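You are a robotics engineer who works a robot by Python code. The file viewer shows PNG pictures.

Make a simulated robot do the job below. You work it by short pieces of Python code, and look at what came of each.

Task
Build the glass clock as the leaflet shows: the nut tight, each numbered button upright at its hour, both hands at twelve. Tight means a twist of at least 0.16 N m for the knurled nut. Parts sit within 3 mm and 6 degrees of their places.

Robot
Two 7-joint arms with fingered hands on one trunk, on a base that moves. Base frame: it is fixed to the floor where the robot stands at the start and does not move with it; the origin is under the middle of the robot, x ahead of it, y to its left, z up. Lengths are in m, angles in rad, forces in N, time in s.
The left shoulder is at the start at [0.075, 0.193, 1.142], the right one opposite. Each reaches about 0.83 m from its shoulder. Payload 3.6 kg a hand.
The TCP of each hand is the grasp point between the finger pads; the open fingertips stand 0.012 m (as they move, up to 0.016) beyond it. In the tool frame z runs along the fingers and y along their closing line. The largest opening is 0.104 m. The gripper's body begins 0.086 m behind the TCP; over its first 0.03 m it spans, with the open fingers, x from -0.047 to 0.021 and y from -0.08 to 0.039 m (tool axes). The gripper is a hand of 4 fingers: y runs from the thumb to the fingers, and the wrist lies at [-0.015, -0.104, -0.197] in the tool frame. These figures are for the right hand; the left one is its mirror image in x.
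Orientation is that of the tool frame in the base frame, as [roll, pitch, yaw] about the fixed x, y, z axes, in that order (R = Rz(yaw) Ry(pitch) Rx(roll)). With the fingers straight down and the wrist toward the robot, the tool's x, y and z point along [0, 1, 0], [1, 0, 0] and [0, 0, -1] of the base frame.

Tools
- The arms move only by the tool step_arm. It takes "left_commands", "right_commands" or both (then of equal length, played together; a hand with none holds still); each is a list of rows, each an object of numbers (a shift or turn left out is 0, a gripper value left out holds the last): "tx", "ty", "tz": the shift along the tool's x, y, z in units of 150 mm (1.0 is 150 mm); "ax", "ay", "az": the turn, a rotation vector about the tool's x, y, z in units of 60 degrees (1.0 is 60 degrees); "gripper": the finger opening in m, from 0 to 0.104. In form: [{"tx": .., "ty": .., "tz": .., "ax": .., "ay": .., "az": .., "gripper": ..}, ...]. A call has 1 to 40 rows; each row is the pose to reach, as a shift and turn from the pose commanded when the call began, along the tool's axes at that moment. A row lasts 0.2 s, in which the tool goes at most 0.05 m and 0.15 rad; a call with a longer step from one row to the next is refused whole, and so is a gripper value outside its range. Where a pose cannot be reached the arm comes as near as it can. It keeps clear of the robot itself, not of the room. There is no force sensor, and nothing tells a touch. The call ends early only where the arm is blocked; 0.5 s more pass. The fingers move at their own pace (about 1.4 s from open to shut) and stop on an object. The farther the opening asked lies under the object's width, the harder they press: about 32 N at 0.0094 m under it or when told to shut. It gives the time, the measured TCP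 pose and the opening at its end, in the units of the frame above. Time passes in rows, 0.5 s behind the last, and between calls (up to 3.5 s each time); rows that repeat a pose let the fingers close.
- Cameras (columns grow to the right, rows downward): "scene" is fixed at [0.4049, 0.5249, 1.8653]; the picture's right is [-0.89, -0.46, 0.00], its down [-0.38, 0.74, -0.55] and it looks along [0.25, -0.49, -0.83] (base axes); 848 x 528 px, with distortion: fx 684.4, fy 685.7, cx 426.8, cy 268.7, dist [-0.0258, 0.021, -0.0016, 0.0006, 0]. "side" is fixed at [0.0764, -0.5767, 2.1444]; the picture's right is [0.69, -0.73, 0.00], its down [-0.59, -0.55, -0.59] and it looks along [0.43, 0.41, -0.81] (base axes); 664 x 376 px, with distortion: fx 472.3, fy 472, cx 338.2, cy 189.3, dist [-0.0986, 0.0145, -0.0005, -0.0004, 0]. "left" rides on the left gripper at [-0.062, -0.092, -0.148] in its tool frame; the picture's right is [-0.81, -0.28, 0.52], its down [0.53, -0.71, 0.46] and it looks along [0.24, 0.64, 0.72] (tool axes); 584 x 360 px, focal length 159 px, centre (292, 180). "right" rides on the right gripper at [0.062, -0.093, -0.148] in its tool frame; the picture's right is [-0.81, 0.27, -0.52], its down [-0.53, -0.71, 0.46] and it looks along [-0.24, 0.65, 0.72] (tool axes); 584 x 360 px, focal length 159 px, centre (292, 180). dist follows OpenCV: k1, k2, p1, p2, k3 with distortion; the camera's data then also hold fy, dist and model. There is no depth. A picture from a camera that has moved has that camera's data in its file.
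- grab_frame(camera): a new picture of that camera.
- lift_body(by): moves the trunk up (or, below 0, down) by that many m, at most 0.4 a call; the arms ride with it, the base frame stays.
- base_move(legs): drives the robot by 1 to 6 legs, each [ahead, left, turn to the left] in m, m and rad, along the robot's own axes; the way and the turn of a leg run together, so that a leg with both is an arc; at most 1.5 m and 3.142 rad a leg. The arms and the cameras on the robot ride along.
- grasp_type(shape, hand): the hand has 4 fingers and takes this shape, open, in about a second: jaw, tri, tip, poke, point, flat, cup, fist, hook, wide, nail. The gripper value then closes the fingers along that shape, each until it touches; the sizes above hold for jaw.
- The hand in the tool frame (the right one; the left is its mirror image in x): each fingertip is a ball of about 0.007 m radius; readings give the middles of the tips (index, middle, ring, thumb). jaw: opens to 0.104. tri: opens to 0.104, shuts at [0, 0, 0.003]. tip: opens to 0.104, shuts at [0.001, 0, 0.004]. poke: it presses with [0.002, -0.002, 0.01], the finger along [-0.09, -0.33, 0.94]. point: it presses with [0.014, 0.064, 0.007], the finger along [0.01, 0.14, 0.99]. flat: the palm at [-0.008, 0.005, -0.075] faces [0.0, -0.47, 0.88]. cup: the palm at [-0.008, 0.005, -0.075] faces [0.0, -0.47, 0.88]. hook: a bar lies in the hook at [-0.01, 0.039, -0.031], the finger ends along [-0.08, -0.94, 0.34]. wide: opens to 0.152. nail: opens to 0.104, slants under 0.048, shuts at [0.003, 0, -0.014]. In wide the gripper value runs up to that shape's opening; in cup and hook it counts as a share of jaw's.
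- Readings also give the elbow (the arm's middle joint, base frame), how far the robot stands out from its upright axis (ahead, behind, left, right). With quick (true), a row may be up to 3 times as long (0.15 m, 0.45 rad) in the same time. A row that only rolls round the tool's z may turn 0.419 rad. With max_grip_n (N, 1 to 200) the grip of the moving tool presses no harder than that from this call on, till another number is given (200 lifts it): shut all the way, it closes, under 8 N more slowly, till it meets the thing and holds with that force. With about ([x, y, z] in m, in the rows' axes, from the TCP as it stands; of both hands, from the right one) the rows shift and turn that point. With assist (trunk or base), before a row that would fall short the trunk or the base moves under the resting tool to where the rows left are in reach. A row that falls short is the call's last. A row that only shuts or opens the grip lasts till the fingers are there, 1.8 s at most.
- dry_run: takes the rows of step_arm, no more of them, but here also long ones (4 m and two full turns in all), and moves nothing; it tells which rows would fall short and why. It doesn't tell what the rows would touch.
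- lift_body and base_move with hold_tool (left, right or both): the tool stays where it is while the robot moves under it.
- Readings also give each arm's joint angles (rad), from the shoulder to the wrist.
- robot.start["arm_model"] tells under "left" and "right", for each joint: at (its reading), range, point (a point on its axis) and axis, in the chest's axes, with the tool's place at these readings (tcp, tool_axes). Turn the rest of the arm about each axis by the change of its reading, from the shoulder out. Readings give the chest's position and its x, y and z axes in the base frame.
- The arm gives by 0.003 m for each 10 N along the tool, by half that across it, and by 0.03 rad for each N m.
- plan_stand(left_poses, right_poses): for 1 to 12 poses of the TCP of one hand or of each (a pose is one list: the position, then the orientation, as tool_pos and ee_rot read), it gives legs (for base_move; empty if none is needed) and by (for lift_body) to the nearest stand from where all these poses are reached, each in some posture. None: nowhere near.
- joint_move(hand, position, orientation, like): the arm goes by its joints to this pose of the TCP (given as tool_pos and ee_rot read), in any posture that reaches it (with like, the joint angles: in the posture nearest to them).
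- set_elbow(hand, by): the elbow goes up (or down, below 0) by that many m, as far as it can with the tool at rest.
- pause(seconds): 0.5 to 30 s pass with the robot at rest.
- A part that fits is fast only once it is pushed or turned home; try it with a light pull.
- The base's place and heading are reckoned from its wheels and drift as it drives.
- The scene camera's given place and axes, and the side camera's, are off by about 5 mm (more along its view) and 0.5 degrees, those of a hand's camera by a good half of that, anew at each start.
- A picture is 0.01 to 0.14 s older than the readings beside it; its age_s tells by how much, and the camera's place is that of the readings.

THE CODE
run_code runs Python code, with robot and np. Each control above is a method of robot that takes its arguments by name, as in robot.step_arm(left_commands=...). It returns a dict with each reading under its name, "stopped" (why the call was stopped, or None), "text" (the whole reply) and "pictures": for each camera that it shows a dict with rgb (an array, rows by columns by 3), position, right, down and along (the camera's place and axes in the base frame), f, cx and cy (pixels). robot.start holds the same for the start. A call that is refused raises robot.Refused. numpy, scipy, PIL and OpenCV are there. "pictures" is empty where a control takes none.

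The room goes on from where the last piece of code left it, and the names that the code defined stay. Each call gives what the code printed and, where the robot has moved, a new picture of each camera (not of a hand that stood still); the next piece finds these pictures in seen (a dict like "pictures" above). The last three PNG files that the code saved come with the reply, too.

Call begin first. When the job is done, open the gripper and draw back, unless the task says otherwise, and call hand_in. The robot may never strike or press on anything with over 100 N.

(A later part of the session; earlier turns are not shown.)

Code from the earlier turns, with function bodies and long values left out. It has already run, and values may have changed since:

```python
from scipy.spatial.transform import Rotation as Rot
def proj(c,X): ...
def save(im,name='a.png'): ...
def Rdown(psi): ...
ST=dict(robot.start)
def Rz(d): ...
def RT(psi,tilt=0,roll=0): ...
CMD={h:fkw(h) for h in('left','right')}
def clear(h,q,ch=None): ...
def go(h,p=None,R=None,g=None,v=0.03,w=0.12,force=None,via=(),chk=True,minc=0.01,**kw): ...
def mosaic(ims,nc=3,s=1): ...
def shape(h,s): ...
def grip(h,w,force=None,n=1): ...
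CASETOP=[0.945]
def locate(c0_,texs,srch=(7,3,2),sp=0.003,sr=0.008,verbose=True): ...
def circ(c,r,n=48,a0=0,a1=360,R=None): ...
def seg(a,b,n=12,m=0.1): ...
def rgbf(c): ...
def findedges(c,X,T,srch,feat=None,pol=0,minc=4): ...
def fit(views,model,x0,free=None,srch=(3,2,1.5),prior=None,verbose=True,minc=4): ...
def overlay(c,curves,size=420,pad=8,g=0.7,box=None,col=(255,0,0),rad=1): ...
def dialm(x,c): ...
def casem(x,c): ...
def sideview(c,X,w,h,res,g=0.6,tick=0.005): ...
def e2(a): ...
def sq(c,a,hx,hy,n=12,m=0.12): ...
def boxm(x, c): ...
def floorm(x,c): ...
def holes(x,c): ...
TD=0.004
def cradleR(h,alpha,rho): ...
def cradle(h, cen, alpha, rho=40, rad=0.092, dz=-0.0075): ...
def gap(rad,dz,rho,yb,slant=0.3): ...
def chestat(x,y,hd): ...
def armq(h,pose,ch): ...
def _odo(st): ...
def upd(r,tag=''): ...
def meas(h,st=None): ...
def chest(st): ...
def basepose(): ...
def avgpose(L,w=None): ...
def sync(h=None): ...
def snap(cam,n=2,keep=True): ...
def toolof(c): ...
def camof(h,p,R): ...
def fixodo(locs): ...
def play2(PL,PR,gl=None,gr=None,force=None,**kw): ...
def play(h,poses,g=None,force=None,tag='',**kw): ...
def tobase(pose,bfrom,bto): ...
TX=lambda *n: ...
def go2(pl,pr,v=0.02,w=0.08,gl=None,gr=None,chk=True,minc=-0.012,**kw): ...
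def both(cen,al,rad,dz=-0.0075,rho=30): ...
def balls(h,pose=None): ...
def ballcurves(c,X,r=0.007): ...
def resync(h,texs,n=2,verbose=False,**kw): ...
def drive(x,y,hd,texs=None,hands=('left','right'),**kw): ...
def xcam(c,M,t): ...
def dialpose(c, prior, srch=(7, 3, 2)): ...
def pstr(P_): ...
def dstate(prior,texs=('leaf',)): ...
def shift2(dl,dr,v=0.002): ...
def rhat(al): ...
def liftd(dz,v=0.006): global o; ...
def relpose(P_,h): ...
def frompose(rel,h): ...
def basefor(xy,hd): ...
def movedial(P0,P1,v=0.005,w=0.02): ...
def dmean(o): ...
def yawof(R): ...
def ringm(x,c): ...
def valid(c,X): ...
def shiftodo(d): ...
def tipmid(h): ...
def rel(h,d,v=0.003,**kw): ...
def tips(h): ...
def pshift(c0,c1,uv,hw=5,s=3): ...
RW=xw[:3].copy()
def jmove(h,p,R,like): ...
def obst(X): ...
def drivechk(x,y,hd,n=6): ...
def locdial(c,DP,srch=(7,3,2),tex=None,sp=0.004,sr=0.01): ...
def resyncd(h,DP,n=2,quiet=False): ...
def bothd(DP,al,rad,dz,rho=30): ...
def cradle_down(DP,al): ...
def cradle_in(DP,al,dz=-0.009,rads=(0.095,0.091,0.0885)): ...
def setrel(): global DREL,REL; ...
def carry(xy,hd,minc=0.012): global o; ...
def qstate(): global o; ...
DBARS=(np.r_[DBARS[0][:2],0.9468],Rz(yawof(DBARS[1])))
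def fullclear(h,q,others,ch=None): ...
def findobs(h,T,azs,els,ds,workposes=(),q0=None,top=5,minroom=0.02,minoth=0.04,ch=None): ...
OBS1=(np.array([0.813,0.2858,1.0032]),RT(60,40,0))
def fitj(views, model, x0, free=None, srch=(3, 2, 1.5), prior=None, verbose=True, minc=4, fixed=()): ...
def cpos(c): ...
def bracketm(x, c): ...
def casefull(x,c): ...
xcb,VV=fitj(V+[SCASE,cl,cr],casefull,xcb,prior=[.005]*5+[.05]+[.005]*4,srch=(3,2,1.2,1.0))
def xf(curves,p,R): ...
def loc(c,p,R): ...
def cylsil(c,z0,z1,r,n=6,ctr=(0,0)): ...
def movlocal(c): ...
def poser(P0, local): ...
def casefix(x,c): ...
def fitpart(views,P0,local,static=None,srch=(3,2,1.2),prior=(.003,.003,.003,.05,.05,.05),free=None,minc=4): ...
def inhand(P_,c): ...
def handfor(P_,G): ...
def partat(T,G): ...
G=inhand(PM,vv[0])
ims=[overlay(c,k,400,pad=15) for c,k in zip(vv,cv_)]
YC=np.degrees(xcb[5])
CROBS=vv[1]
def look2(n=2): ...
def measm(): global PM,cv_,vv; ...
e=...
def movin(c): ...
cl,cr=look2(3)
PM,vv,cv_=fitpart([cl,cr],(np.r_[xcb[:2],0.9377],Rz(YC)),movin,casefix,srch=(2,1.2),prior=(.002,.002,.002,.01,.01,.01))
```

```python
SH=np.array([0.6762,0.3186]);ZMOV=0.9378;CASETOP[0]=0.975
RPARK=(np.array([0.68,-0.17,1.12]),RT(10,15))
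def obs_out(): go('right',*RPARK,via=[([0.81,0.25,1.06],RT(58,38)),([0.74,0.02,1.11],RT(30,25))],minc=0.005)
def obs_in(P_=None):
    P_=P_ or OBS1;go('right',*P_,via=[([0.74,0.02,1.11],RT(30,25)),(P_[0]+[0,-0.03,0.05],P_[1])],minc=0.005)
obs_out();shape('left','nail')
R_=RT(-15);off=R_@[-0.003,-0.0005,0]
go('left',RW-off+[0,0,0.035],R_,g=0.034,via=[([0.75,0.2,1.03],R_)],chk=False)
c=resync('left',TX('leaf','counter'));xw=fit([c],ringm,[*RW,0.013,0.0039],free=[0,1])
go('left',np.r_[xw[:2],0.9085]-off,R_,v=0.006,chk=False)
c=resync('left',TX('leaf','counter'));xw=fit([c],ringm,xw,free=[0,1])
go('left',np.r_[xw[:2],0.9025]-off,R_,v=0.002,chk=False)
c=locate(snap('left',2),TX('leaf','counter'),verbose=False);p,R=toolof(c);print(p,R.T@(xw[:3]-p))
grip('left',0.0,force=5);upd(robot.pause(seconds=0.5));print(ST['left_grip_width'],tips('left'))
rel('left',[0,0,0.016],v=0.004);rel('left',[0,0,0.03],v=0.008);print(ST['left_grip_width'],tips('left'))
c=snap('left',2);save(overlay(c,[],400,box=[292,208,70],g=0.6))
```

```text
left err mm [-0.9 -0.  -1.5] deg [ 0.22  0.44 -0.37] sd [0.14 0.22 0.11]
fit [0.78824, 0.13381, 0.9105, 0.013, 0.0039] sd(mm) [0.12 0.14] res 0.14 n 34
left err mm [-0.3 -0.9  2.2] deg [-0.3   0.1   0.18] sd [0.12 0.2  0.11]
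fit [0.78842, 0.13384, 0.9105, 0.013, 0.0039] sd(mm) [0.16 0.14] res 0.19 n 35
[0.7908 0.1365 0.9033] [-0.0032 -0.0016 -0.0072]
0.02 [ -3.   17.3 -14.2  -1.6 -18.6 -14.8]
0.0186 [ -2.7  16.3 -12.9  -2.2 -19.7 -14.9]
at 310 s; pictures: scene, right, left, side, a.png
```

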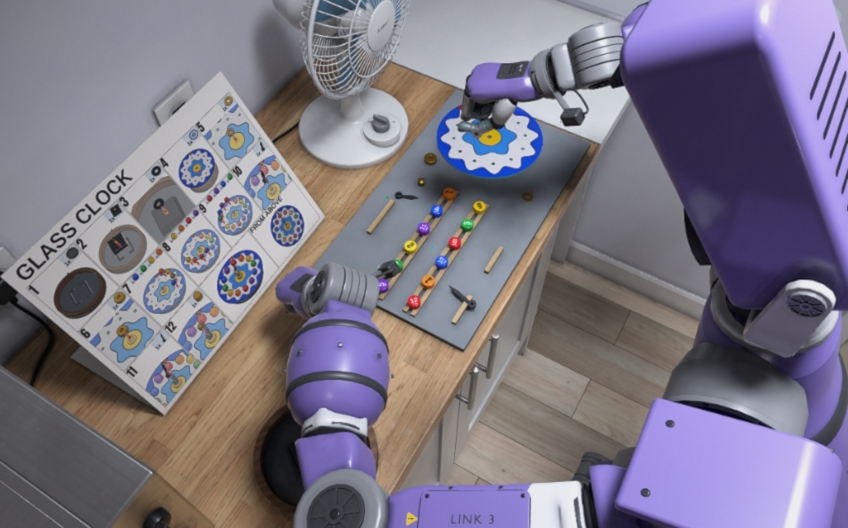

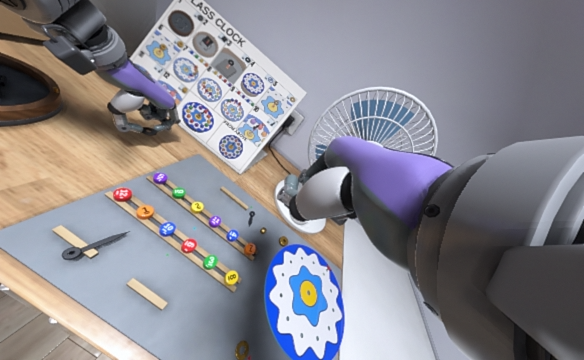

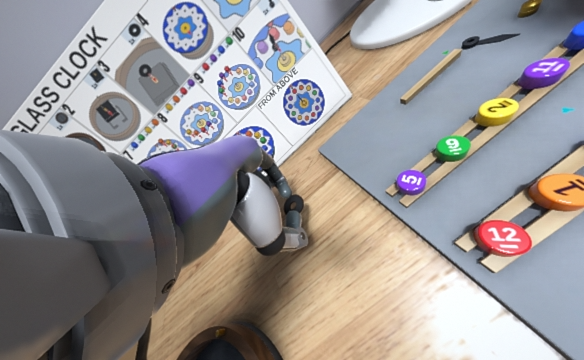

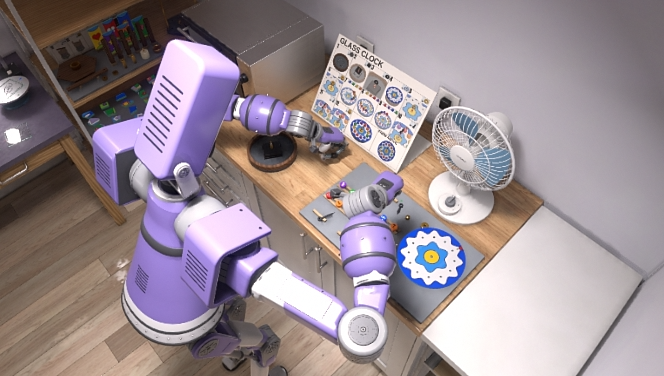

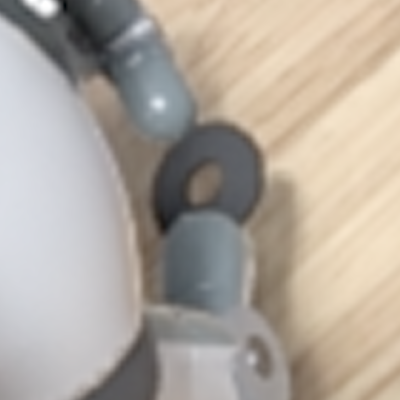

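```python
def ringsil(c,r,z0,z1,n,inner=False):
    # outline of a short upright cylinder (z0 bottom, z1 top) or of the light through its hole
    X,T=circ([0,0,0],r,n);cp=cpos(c);near=(X[:,:2]@cp[:2]>r*r)
    if cp[2]<z0: near=~near
    X[:,2]=np.where(near!=inner,z0,z1);return X,T
def ringlocal(ro,ri,t): return lambda c:[ringsil(c,ro,-t,0,28),ringsil(c,ri,-t,0,12,True)]
def movfix(x,c):
    p=np.r_[SH,ZMOV];R=Rz(-34.06);return casefull(xcb,c)[:2]+xf(movin(loc(c,p,R)),p,R)
G=(np.array([-0.0032,-0.0016,-0.0082]),Rdown(0).T)
go('left',*handfor((np.r_[SH,0.988],Rz(-15)),G),via=[([0.78,0.16,1.01],None)],v=0.02,chk=False)
obs_in()
def lookobs(n=3):
    return locate(snap('left',n),TX('leaf','counter'),verbose=False),locate(snap('right',n),TX('leaf','counter'),verbose=False)
cl,cr=lookobs()
x,vv=fitj([cl,cr],movfix,[0.],free=[],verbose=False);cl,cr=vv;CROBS=cr
RL=ringlocal(0.013,0.0044,0.002)
PW,vv,cv_=fitpart([cl,cr],partat(toolof(cl),G),RL,movfix,prior=(.003,.003,.003,.15,.15,.001))
print(inhand(PW,vv[0])[0])
save(mosaic([overlay(c,k+movfix(0,c)[2:],500,box=[*proj(c,PW[0]-[0,0,0.01])[0],w_]) for c,k,w_ in zip(vv,cv_,(70,110))],2))
```

```text
part [0.6768 0.3177 0.9863] yaw -14.85 tilt [1.74 9.31] sd [0.1  0.13 0.1  6.03 7.79 1.  ] res 0.14
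[-0.0044 -0.0009 -0.0089]
at 317 s; pictures: scene, right, left, side, a.png
```

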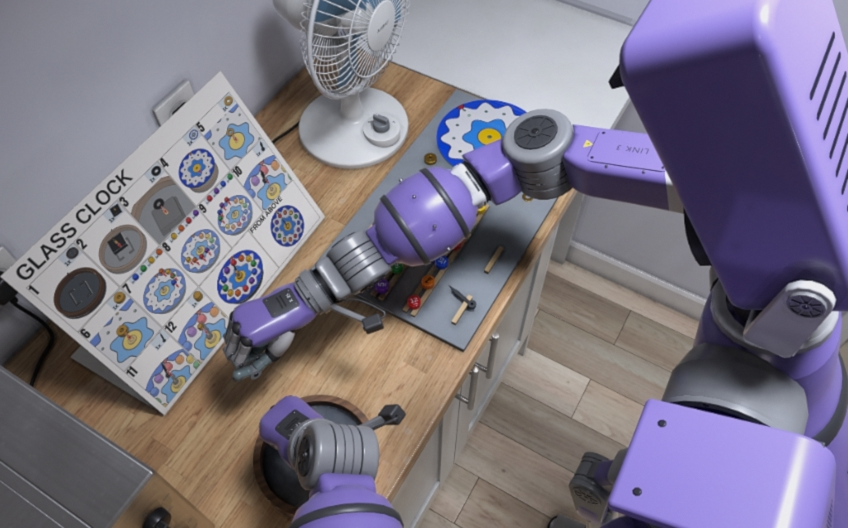

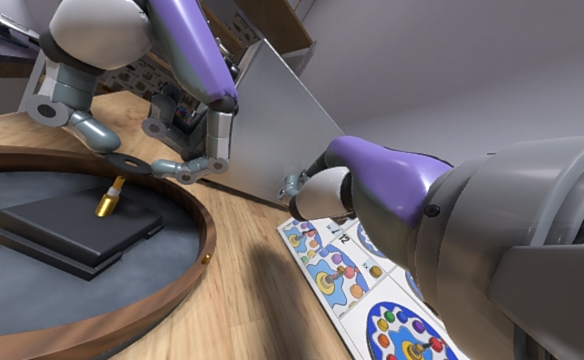

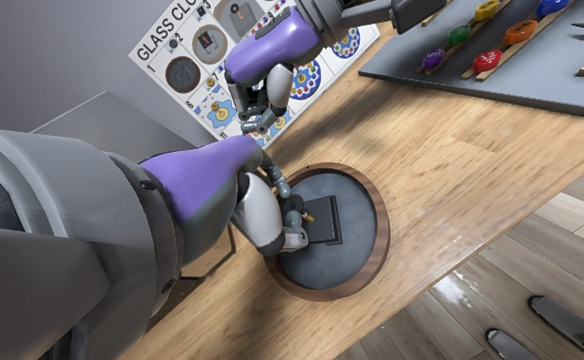

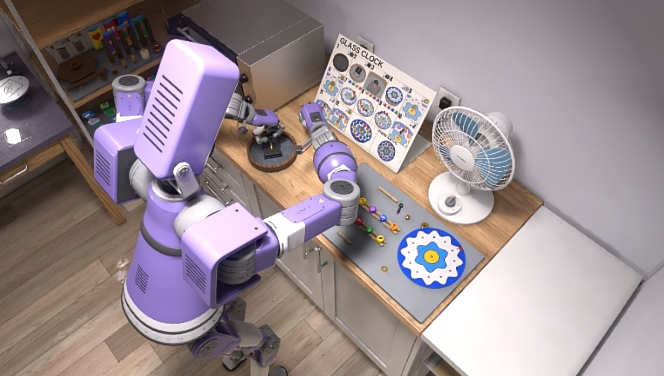

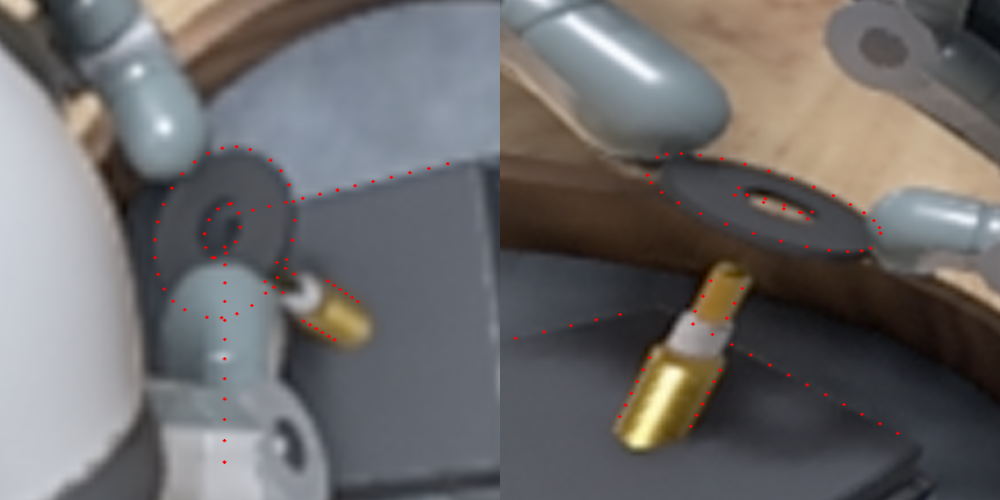

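```python
G=inhand(PW,vv[0])
def measp(local,static,prior=(.002,.002,.002,.08,.08,.001),n=2,srch=(2.5,1.2)):
    global PW,vv,cv_,G
    cl,cr=look2(n);PW,vv,cv_=fitpart([cl,cr],partat(toolof(cl),G),local,static,prior=prior,srch=srch);G=inhand(PW,vv[0]);return PW
def servo(h,T,z,local,static,gain=1.0,v=0.003):
    e=np.array(T[:2])-PW[0][:2];rel(h,[*(gain*e),z-PW[0][2]],v=v);return measp(local,static)
for z in(0.978,0.966,0.961): servo('left',SH,z,RL,movfix)
print((PW[0][:2]-SH)*1e3,G[0])
def showp(ws=(70,110),dz=0.005,extra=None,size=450): save(mosaic([overlay(c,k+(extra(0,c) if extra else []),size,box=[*proj(c,PW[0]-[0,0,dz])[0],w_]) for c,k,w_ in zip(vv,cv_,ws)],2))
showp()
```

```text
part [0.6767 0.3177 0.9792] yaw -14.95 tilt [0.38 7.51] sd [ 0.14  0.17  0.15  9.75 11.89  1.  ] res 0.18
part [0.6755 0.3194 0.9658] yaw -14.87 tilt [0.14 7.85] sd [ 0.12  0.16  0.15  9.11 11.5   1.  ] res 0.18
part [0.6759 0.3177 0.9619] yaw -14.87 tilt [0.6  7.78] sd [ 0.13  0.16  0.15  7.69 10.74  1.  ] res 0.16
[-0.3033 -0.8558] [-0.0049 -0.0009 -0.0092]
at 320 s; pictures: scene, left, side, a.png
```

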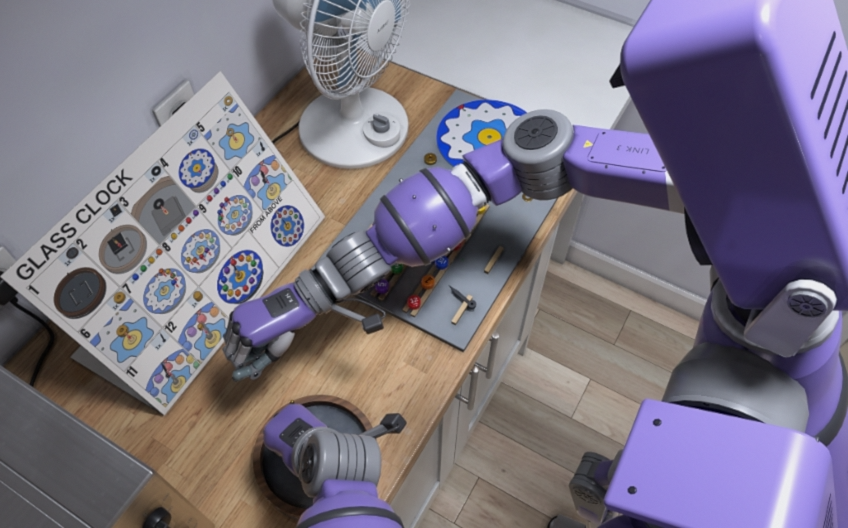

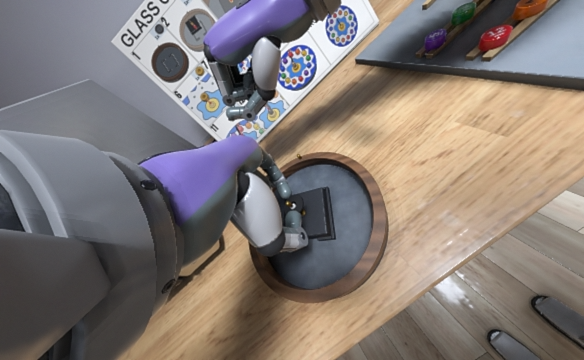

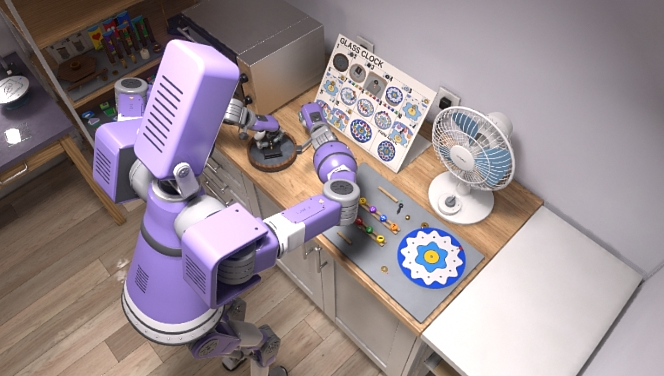

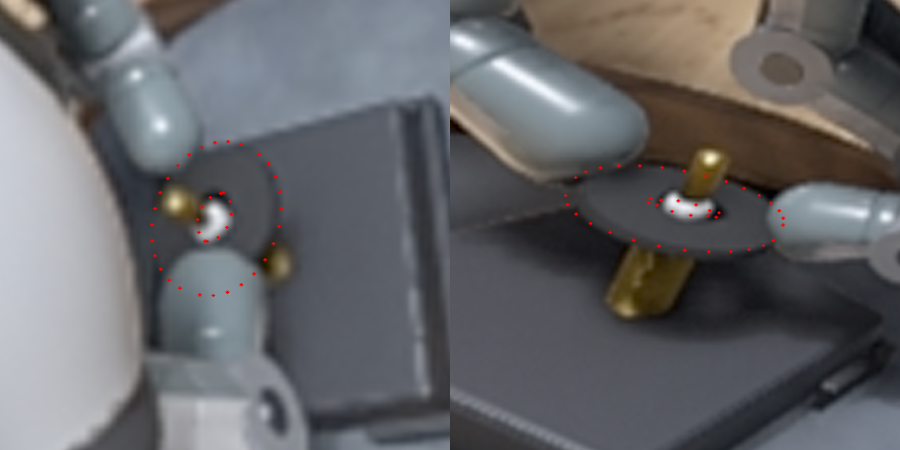

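```python
for z in(0.9595,0.9565,0.9535,0.950): 
    servo('left',SH,z,RL,movfix,gain=0.5,v=0.0015);print((PW[0][:2]-SH)*1e3,G[0],ST['left_grip_width'])
showp()
```

```text
part [0.6778 0.3181 0.959 ] yaw -14.87 tilt [3.61 5.63] sd [ 0.12  0.18  0.17  9.65 12.98  1.  ] res 0.21
[ 1.6259 -0.4751] [-0.0046  0.     -0.0087] 0.0184
part [0.6774 0.3193 0.957 ] yaw -15.02 tilt [5.77 8.22] sd [ 0.13  0.21  0.19  9.82 12.22  1.  ] res 0.19
[1.2144 0.6534] [-0.0044  0.     -0.0087] 0.0187
part [0.6765 0.319  0.9521] yaw -15.07 tilt [6.8 8.7] sd [ 0.11  0.17  0.18 10.4  12.16  1.  ] res 0.2
[0.2644 0.4434] [-0.0046 -0.     -0.0084] 0.0187
part [0.6761 0.319  0.9506] yaw -15.08 tilt [6.81 8.73] sd [ 0.13  0.18  0.19  9.94 14.01  1.  ] res 0.21
[-0.103   0.3805] [-0.0046 -0.0001 -0.0087] 0.0187
at 323 s; pictures: scene, left, side, a.png
```

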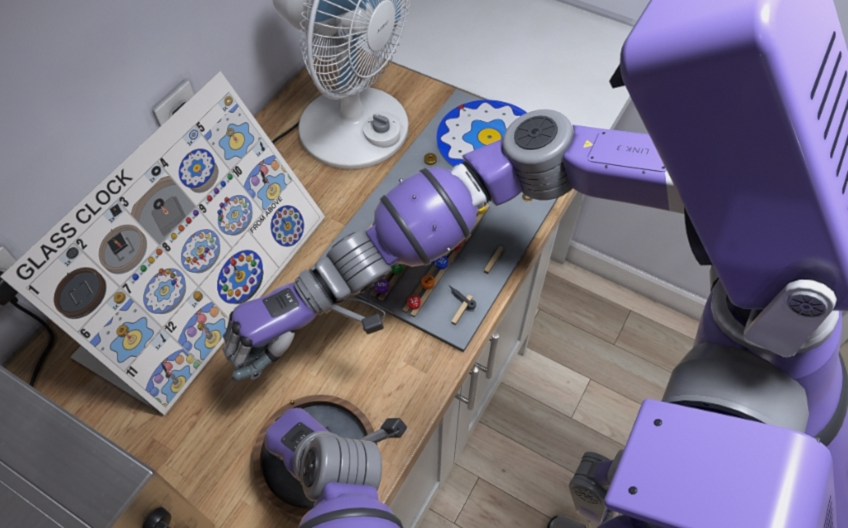

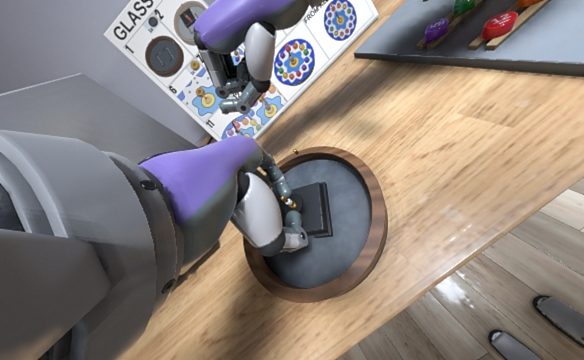

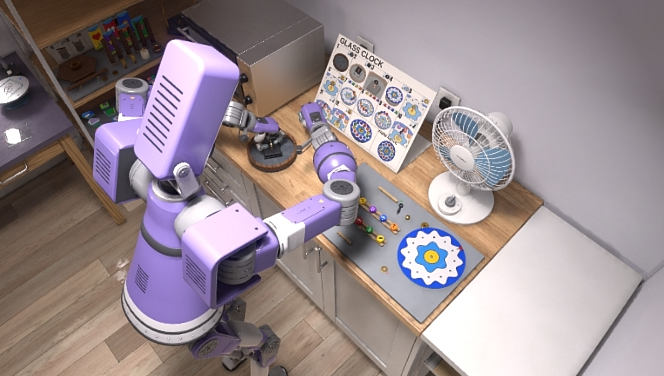

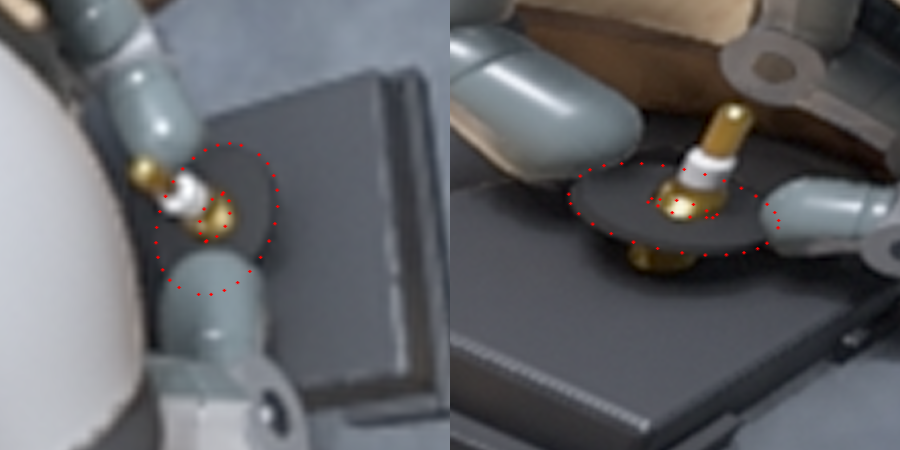

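```python
zt=toolof(vv[0])[0][2];rel('left',[0,0,0.9325-zt],v=0.0015);measp(RL,movfix)
grip('left',0.034);rel('left',[0,0,0.05],v=0.006)
go('left',[0.70,0.33,1.03],RT(-30),chk=False)
cl,cr=look2(3);PW,vv,cv_=fitpart([cl,cr],(np.r_[SH,ZMOV+0.002],np.eye(3)),lambda c:[ringsil(c,0.013,-0.002,0,28)],movfix,prior=(.002,.002,.002,.08,.08,.001),minc=2)
showp((50,100),0)
```

```text
part [0.6755 0.318  0.9411] yaw -15.24 tilt [ 7.25 10.5 ] sd [ 0.11  0.2   0.21 13.42 13.47  1.  ] res 0.19
part [0.6757 0.3186 0.9402] yaw -0.00 tilt [0.23 0.34] sd [0.06 0.13 0.14 7.69 9.39 1.  ] res 0.14
at 330 s; pictures: scene, left, side, a.png
```

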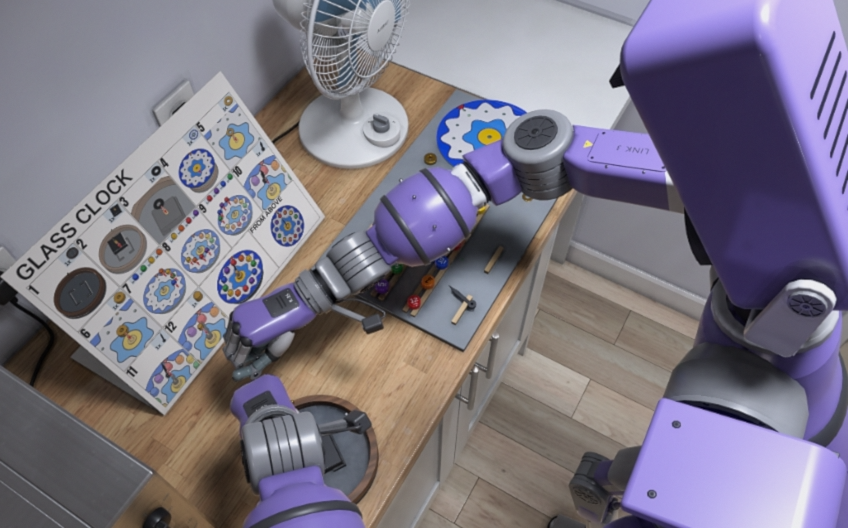

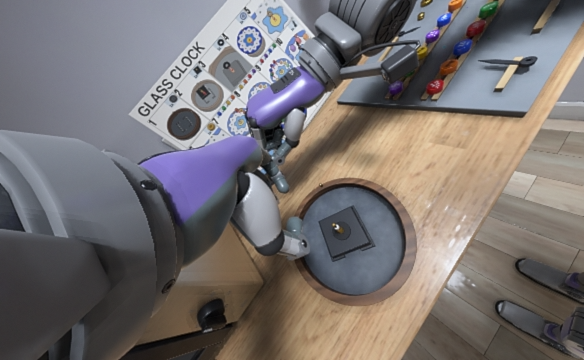

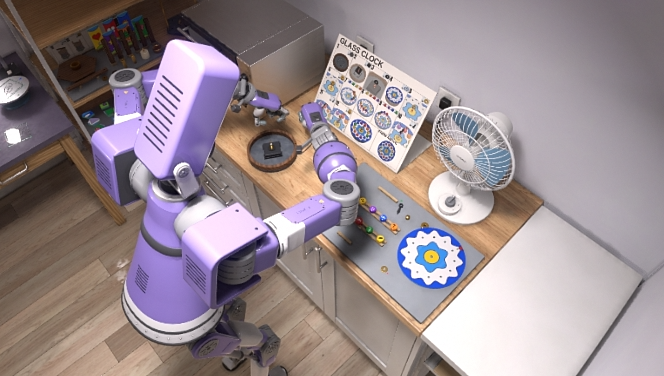

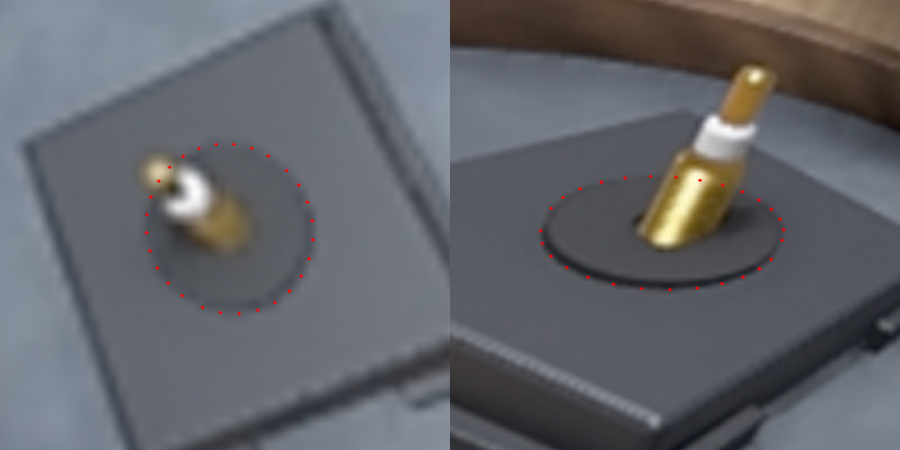

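```python
def pinm(x,c): return cylsil(c,0.941,0.946,x[2],5,ctr=x[:2])
p0=xcb[:3]+0.082*e2(xcb[5])
PV=[vv[0],vv[1],VV[0],VV[1],VV[2]]
xp=fit(PV,pinm,[p0[0],p0[1],0.002],srch=(2,1.2),prior=[.002]*3)
print('pin r,angle',np.linalg.norm(xp[:2]-SH),np.degrees(np.arctan2(*(xp[:2]-SH)[::-1])))
def shm(x,c): return cylsil(c,ZMOV+0.004,ZMOV+0.015,x[2],8,ctr=x[:2])+cylsil(c,ZMOV+0.025,ZMOV+0.031,x[3],5,ctr=x[:2])
xs=fit(vv,shm,[*SH,0.004,0.0018],srch=(2,1.2),prior=[.002]*4)
save(np.hstack([sideview(vv[1],np.r_[xp[:2],0.945],0.03,0.04,0.0001),sideview(vv[1],np.r_[SH,0.957],0.03,0.04,0.0001)]+[overlay(c,pinm(xp,c),400,pad=6) for c in PV[:1]]))
```

```text
fit [0.74354, 0.27216, 0.00171] sd(mm) [0.13 0.12 0.09] res 0.18 n 43
pin r,angle 0.08179780937625906 -34.59315951194405
fit [0.67619, 0.31774, 0.004, 0.00195] sd(mm) [0.04 0.14 0.04 0.06] res 0.12 n 42
at 330 s; pictures: a.png
```

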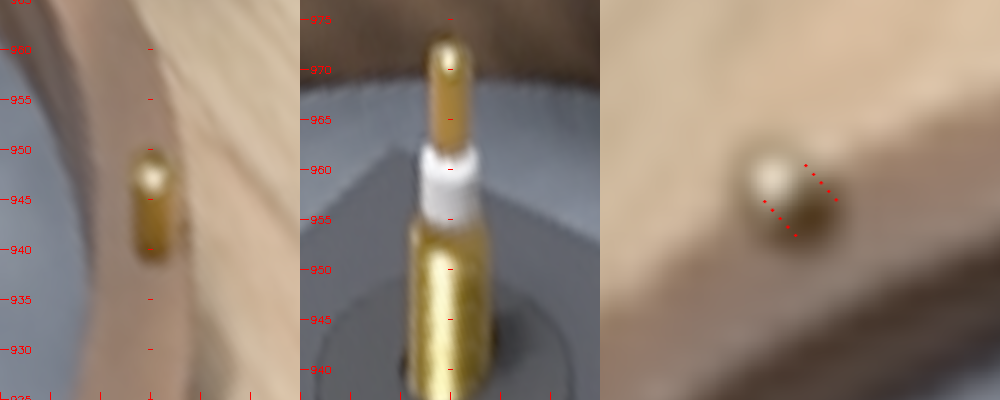

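```python
PIN=np.array([0.7437,0.2722]);SH=np.array([0.6762,0.3182]);YP=-34.25
obs_out();shape('right','tip');go('left',[0.66,0.25,1.10],RT(0));shape('left','tip')
BT=np.array([0.265,-0.26,0.16]);b=basepose()
hov={h:tobase(cradle(h,DBARS[0]+[-0.01,0,0.115],19.5,30,rad=0.11),BT,b) for h in('left','right')}
go('left',*hov['left'],g=0.07);go('right',*hov['right'],g=0.07)
print(ST['left_elbow'],ST['right_elbow'],ST['right_joint angles'])
if ST['right_elbow'][2]>1.2: upd(robot.set_elbow(hand='right',by=1.16-ST['right_elbow'][2]));print(ST['right_elbow'],ST['right_joint angles'])
print(drivechk(0.24,-0.2,0.12),drivechk(*BT))
```

```text
[0.5067, 0.4494, 1.1745] [0.3218, -0.4002, 1.2527] [1.356, 1.447, -1.22, 1.995, -1.422, 0.689, -2.737]
[0.3202, -0.3813, 1.1642] [0.532, 1.183, -0.178, 1.997, -1.634, 1.031, -2.714]
(0.09, 'wall/fore') (0.04, 'wall/fore')
at 342 s; pictures: scene, right, left, side
```

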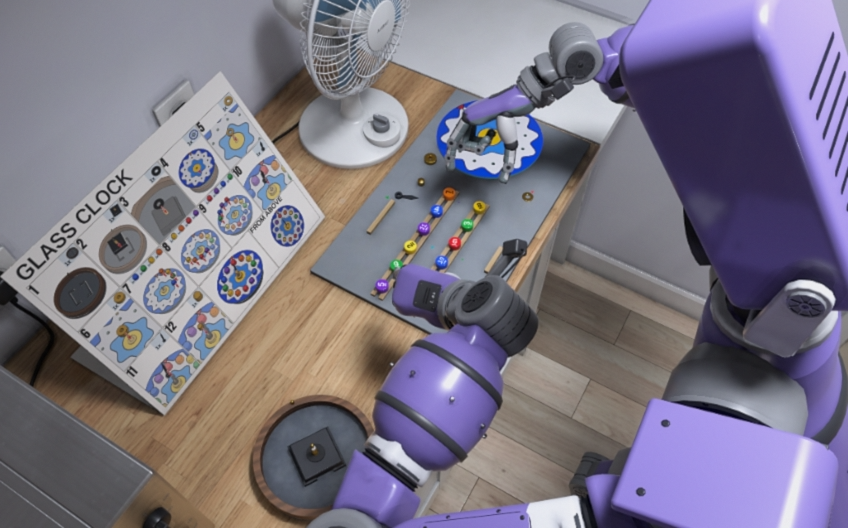

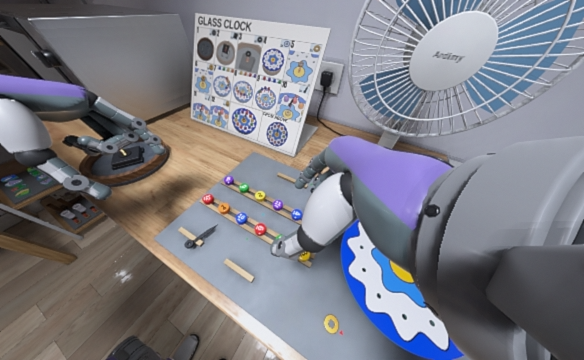

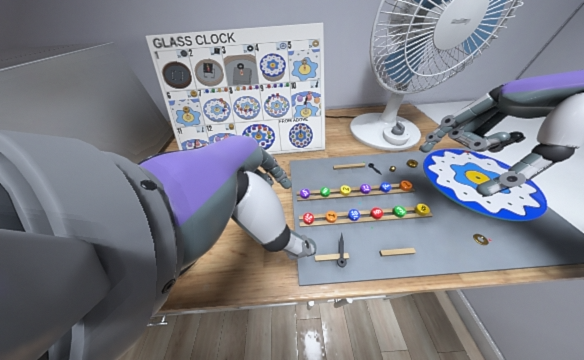

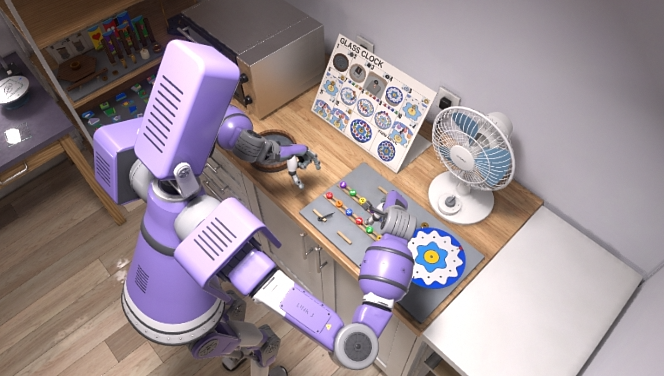

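```python
drive(0.24,-0.2,0.12,texs=TX('leaf'));drive(*BT,texs=TX('leaf'))
o=dstate(DBARS);DP=DBARS
cradle_down(DP,19.5);print(ST['right_joint angles'],ST['right_elbow'])
o=cradle_in(DP,19.5,dz=-0.0085)
```

```text
odo fix [[-1.7, -5.5, -0.8], [-1.3, -5.4, 0.9]] [-0.32 -0.28]
base [ 0.2393 -0.1964  0.1148]
odo fix [[-0.3, -0.4, 0.2], [0.7, -0.7, 0.5]] [-0.06  0.  ]
base [ 0.2681 -0.2633  0.1673]
  left [ 0.7125 -0.3282  0.9466] yaw -29.31 tilt [-0.02 -0.1 ] tips [ -0.1  41.    3.7   0.3 -43.4   2.2] r,dz [120.8 109.8 128.1 110.7]
  right [ 0.7123 -0.3282  0.9462] yaw -29.50 tilt [-0.17  0.13] tips [ -0.2  41.6   4.1  -1.2 -42.9   2.6] r,dz [110.9 111.6 117.5 112.6]
left err mm [1.2 0.8 1.4] deg [ 0.09 -0.14  0.25]
right err mm [0.1 1.  0.5] deg [0.01 0.21 0.29]
left err mm [-0.3 -0.9 -0.2] deg [-0.12  0.29 -0.29]
right err mm [ 1.2 -0.9  2.1] deg [ 0.02  0.23 -0.19]
[0.417, 1.038, -0.298, 1.841, -1.759, 0.852, -2.878] [0.4401, -0.6905, 1.1152]
0.095
  left [ 0.7122 -0.3282  0.9471] yaw -29.37 tilt [ 0.1  -0.03] tips [ -0.1  41.    3.7   0.3 -43.4   2.2] r,dz [103.1  -8.8 106.1  -8. ]
  right [ 0.7125 -0.3272  0.9448] yaw -29.43 tilt [-0.08 -0.04] tips [ -0.2  41.6   4.1  -1.2 -42.9   2.6] r,dz [104.1  -9.1 105.9  -8.8]
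left err mm [-0.9 -0.1 -0.5] deg [ 0.19 -0.16 -0.17]
right err mm [-0.  -0.3 -0.4] deg [-0.25 -0.48 -0.25]
0.091
  left [ 0.7122 -0.328   0.9463] yaw -29.25 tilt [-0.02 -0.11] tips [ -0.8  41.1   4.5   1.1 -42.8   3.2] r,dz [ 99.9  -8.3 101.8  -8.3]
  right [ 0.7126 -0.3279  0.9439] yaw -29.53 tilt [-0.08 -0.03] tips [ -0.2  41.6   4.1  -1.2 -42.9   2.6] r,dz [ 98.   -9.3 100.9  -8.2]
0.0885
  left [ 0.7128 -0.3286  0.9466] yaw -29.06 tilt [-0.07 -0.21] tips [ -0.1  37.9   4.3   2.4 -40.8   3.1] r,dz [ 98.2  -9.1 100.1  -9.5]
  right [ 0.7136 -0.3285  0.9449] yaw -29.24 tilt [-0.05 -0.08] tips [ -1.   42.8   3.2  -1.2 -43.5   2.7] r,dz [98.2 -8.8 99.7 -8.2]
at 354 s; pictures: scene, right, left, side
```

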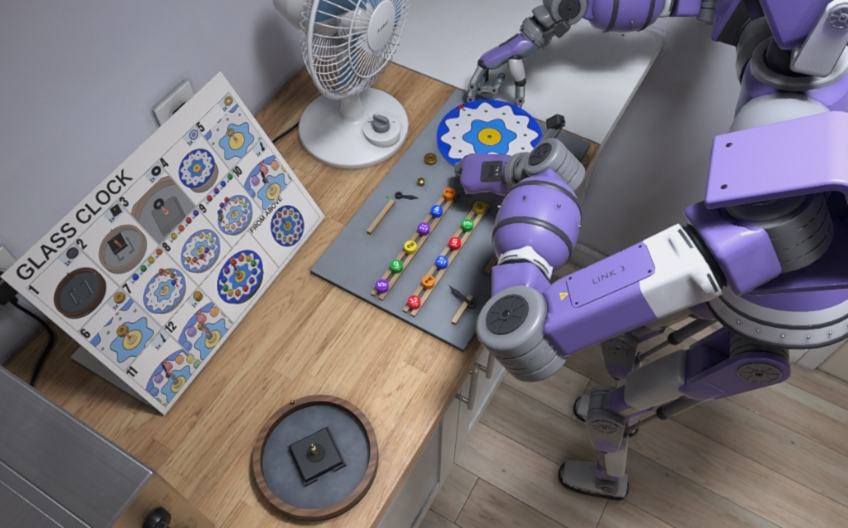

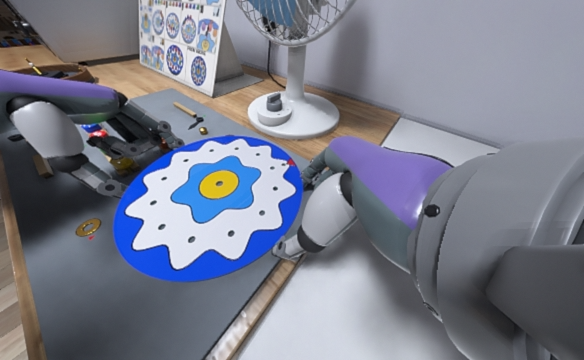

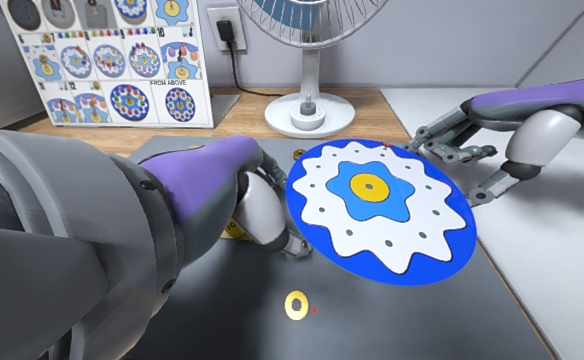

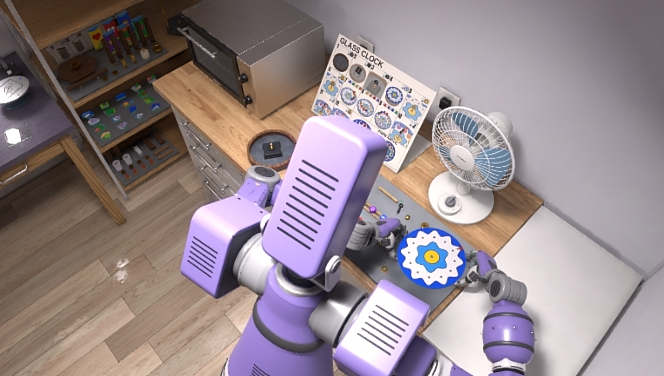

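```python
r_=rhat(19.5)
shift2(-0.0016*r_,0.0016*r_,0.001);upd(robot.pause(seconds=1.5));o=dstate(DP)
liftd(0.005,0.002);upd(robot.pause(seconds=3));o=dstate(o[0][1])
def holdok(o):
    for (c,d),h in zip(o,('left','right')):
        b=(balls(h,toolof(c))[[0,3]]-d[0])@d[1]
        if (b[:,2]+TD).max()>-0.005 or np.hypot(b[:,0],b[:,1]).max()>0.1018: return False
    return True
if holdok(o) and dmean(o)[0][2]>0.9495:
    liftd(0.015,0.004)
    P0=dmean(o);P1=(np.r_[P0[0][:2],1.03],Rz(yawof(P0[1])));movedial(P0,P1,v=0.006);o=dstate(P1);setrel();print(holdok(o))
```

```text
left [ 0.7124 -0.3286  0.9473] yaw -28.78 tilt [-0.24  0.23] tips [  0.   40.5   4.7   3.3 -42.    3.4] r,dz [ 98.3  -9.9  99.9 -10.5]
  right [ 0.7124 -0.3282  0.9463] yaw -29.05 tilt [-0.37  0.32] tips [ -0.9  40.5   3.5  -1.1 -40.    3.5] r,dz [ 96.7 -10.7  96.9 -10.3]
  left [ 0.7127 -0.3289  0.9513] yaw -28.41 tilt [-0.22  0.02] tips [  0.   40.5   4.7   1.5 -42.4   3.1] r,dz [ 98.3 -10.   99.2  -9.4]
  right [ 0.7128 -0.3285  0.9505] yaw -28.68 tilt [-0.32  0.09] tips [ -0.9  40.5   3.5  -0.7 -41.    2.9] r,dz [ 96.7 -10.5  97.1  -9.2]
  left [ 0.7126 -0.3291  0.9515] yaw -28.45 tilt [-0.27  0.05] tips [  0.   40.5   4.7   1.5 -42.4   3.1] r,dz [ 98.4 -10.   99.2  -9.3]
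  right [ 0.7128 -0.3284  0.9506] yaw -28.72 tilt [-0.34  0.06] tips [ -0.9  40.5   3.5  -0.7 -41.    2.9] r,dz [ 96.7 -10.5  97.3  -9.1]
  left [ 0.7119 -0.3288  0.9671] yaw -28.30 tilt [-0.31 -0.16] tips [  0.   40.5   4.7   1.5 -42.4   3.1] r,dz [ 98.2 -10.1  99.2  -9.2]
  right [ 0.7122 -0.3278  0.966 ] yaw -28.51 tilt [-0.33 -0.19] tips [ -0.4  41.2   4.   -0.7 -41.    2.9] r,dz [ 96.4 -10.7  97.1  -9.1]
  left [ 0.7123 -0.3288  1.0293] yaw -28.03 tilt [-0.23  0.42] tips [  0.   40.5   4.7   2.  -42.8   2.6] r,dz [ 98.1 -10.2 100.2  -8.8]
  right [ 0.7128 -0.3286  1.0282] yaw -28.11 tilt [-0.29  0.45] tips [ -0.2  41.1   4.1   0.1 -42.1   2.5] r,dz [ 96.1 -10.7  96.7  -8.7]
DREL [ 0.4274 -0.1383  1.0288] yaw-hd -37.65544394470003
True
at 365 s; pictures: scene, right, left, side
```

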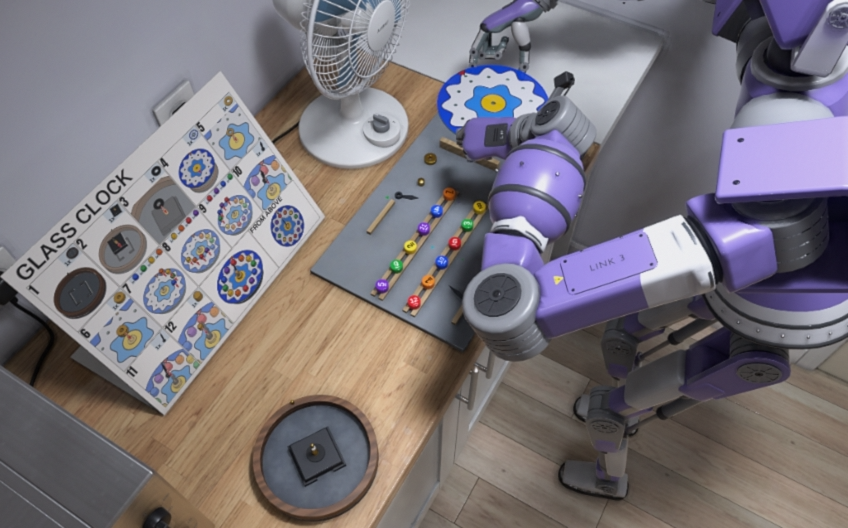

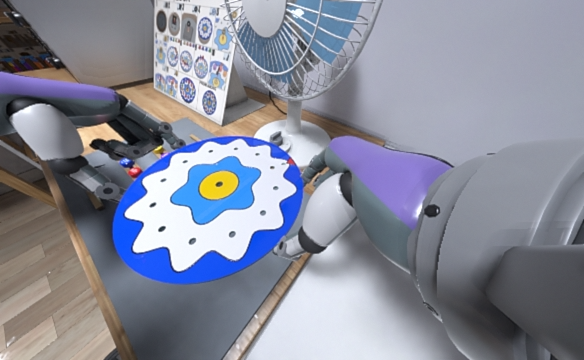

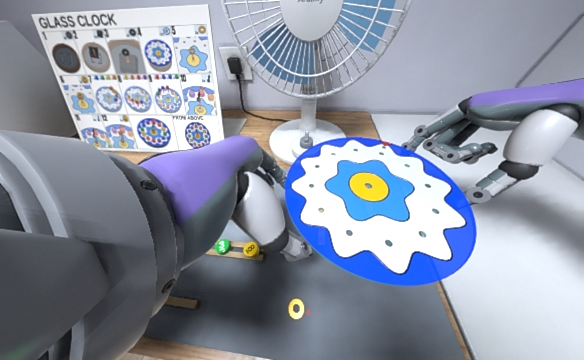

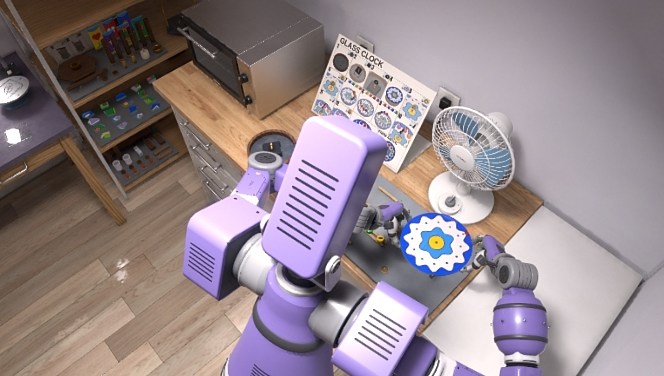

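```python
carry([0.68,-0.29],0.15);carry([0.66,0.08],0.08)
s=snap('scene',3);xchk=fit([s],casem,xcb[:5],free=[0,1])
carry([0.669,0.29],0.059)
print([clear(h,ST[h+'_joint angles'])[0] for h in('left','right')])
```

```text
[ 0.237 -0.217  0.15 ] (0.05, 'wall/fore')
odo fix [[0.1, 0.1, 0.1], [0.2, 1.8, 1.0]] [0.06 0.05]
base [ 0.2358 -0.2103  0.1502]
  left [ 0.6804 -0.2884  1.0307] yaw -28.82 tilt [-0.14  0.4 ] tips [  0.   40.5   4.7   2.  -42.8   2.6] r,dz [ 97.9 -10.6 100.1  -9.3]
  right [ 0.6811 -0.288   1.0296] yaw -28.93 tilt [-0.33  0.5 ] tips [ -0.2  41.1   4.1   0.1 -42.1   2.5] r,dz [ 96.  -10.9  96.5  -8.8]
[0.223 0.184 0.08 ] (0.041, 'case/fing')
odo fix [[-2.8, 5.2, -0.2], [-2.0, 7.0, -0.4]] [-0.1  -0.13]
base [0.2248 0.1823 0.0872]
  left [0.6608 0.0781 1.0305] yaw -32.78 tilt [-0.02  0.37] tips [  0.   40.5   4.7   2.  -42.8   2.6] r,dz [ 98.  -10.8 100.   -9.6]
  right [0.6619 0.0789 1.0293] yaw -33.01 tilt [-0.31  0.71] tips [ -0.2  41.1   4.1   0.1 -42.1   2.5] r,dz [ 95.9 -11.1  96.5  -9.1]
fit [0.67669, 0.31846, 0.93934, 0.08592, 0.07601] sd(mm) [0.1  0.08] res 0.18 n 115
[0.234 0.403 0.059] (0.04, 'case/fing')
odo fix [[-1.0, 4.3, 0.5], [0.7, 4.3, -0.8]] [0.11 0.11]
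base [0.235  0.4017 0.0481]
  left [0.6676 0.2825 1.0308] yaw -34.67 tilt [0.02 0.36] tips [  0.   40.5   4.7   2.  -42.8   2.6] r,dz [ 98.  -10.6 100.1  -9.3]
  right [0.669  0.2822 1.0292] yaw -34.83 tilt [-0.33  0.56] tips [ -0.2  41.1   4.1   0.1 -42.1   2.5] r,dz [ 95.8 -11.2  96.2  -9.2]
[(0.044, 'oven/fing'), (0.065, 'case/fing')]
at 373 s; pictures: scene, right, left, side
```

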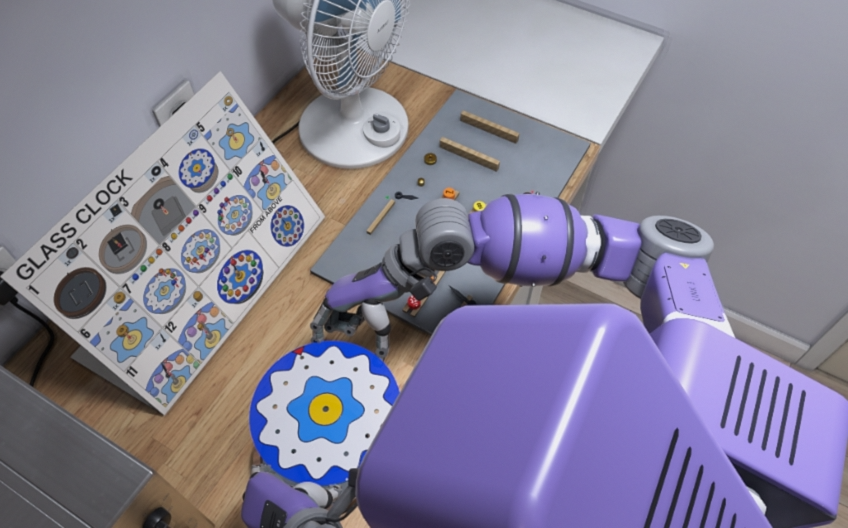

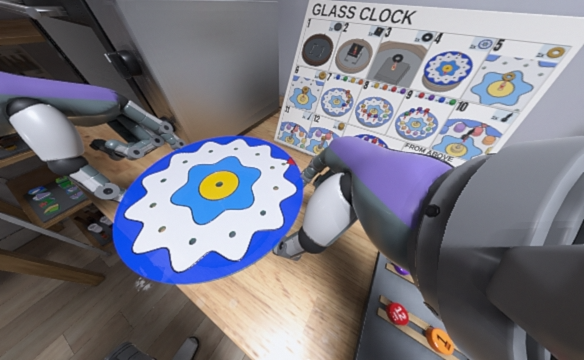

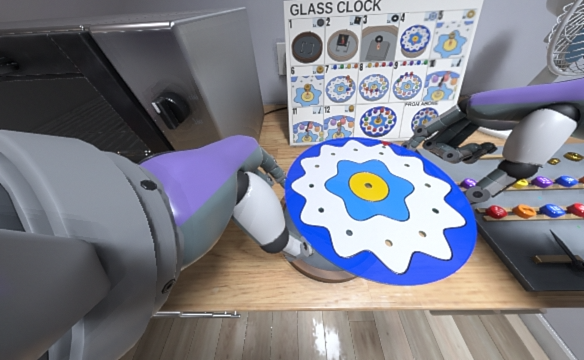

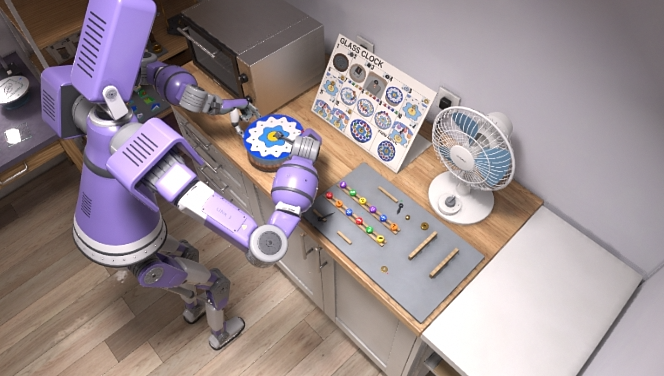

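```python
P0=dmean(o);P1=(np.r_[0.672,0.305,0.992],Rz(YP));movedial(P0,P1,v=0.006);o=dstate(P1,('leaf','counter'))
P0=dmean(o);P1=(np.r_[SH,0.983],Rz(YP));movedial(P0,P1,v=0.004);o=dstate(P1,('leaf','counter'))
s=snap('scene',2);print('scene',pstr(dialpose(s,P1)))
save(np.hstack([overlay(c,[circ(np.r_[SH,0.983],0.0043,12)],400,pad=12) for c in(o[0][0],o[1][0],s)]))
```

```text
left [0.6717 0.3053 0.9924] yaw -34.17 tilt [ 0.24 -0.18] tips [  0.   40.5   4.7   2.  -42.8   2.6] r,dz [ 97.7 -10.7 100.5  -9.4]
  right [0.6723 0.3053 0.9921] yaw -34.20 tilt [-0.01  0.01] tips [ -0.2  41.1   4.1   0.1 -42.1   2.5] r,dz [ 96.  -11.4  96.1  -8.9]
  left [0.6759 0.319  0.9834] yaw -34.21 tilt [0.04 0.24] tips [  0.   40.5   4.7   2.  -42.8   2.6] r,dz [ 97.5 -10.6 100.4  -9.2]
  right [0.6765 0.3191 0.9833] yaw -34.26 tilt [-0.22  0.33] tips [ -0.2  41.1   4.1   0.1 -42.1   2.5] r,dz [ 95.6 -11.6  95.7  -9. ]
scene [0.6768 0.3198 0.9832] yaw -34.36 tilt [0.1  0.24]
at 377 s; pictures: scene, right, left, side, a.png
```

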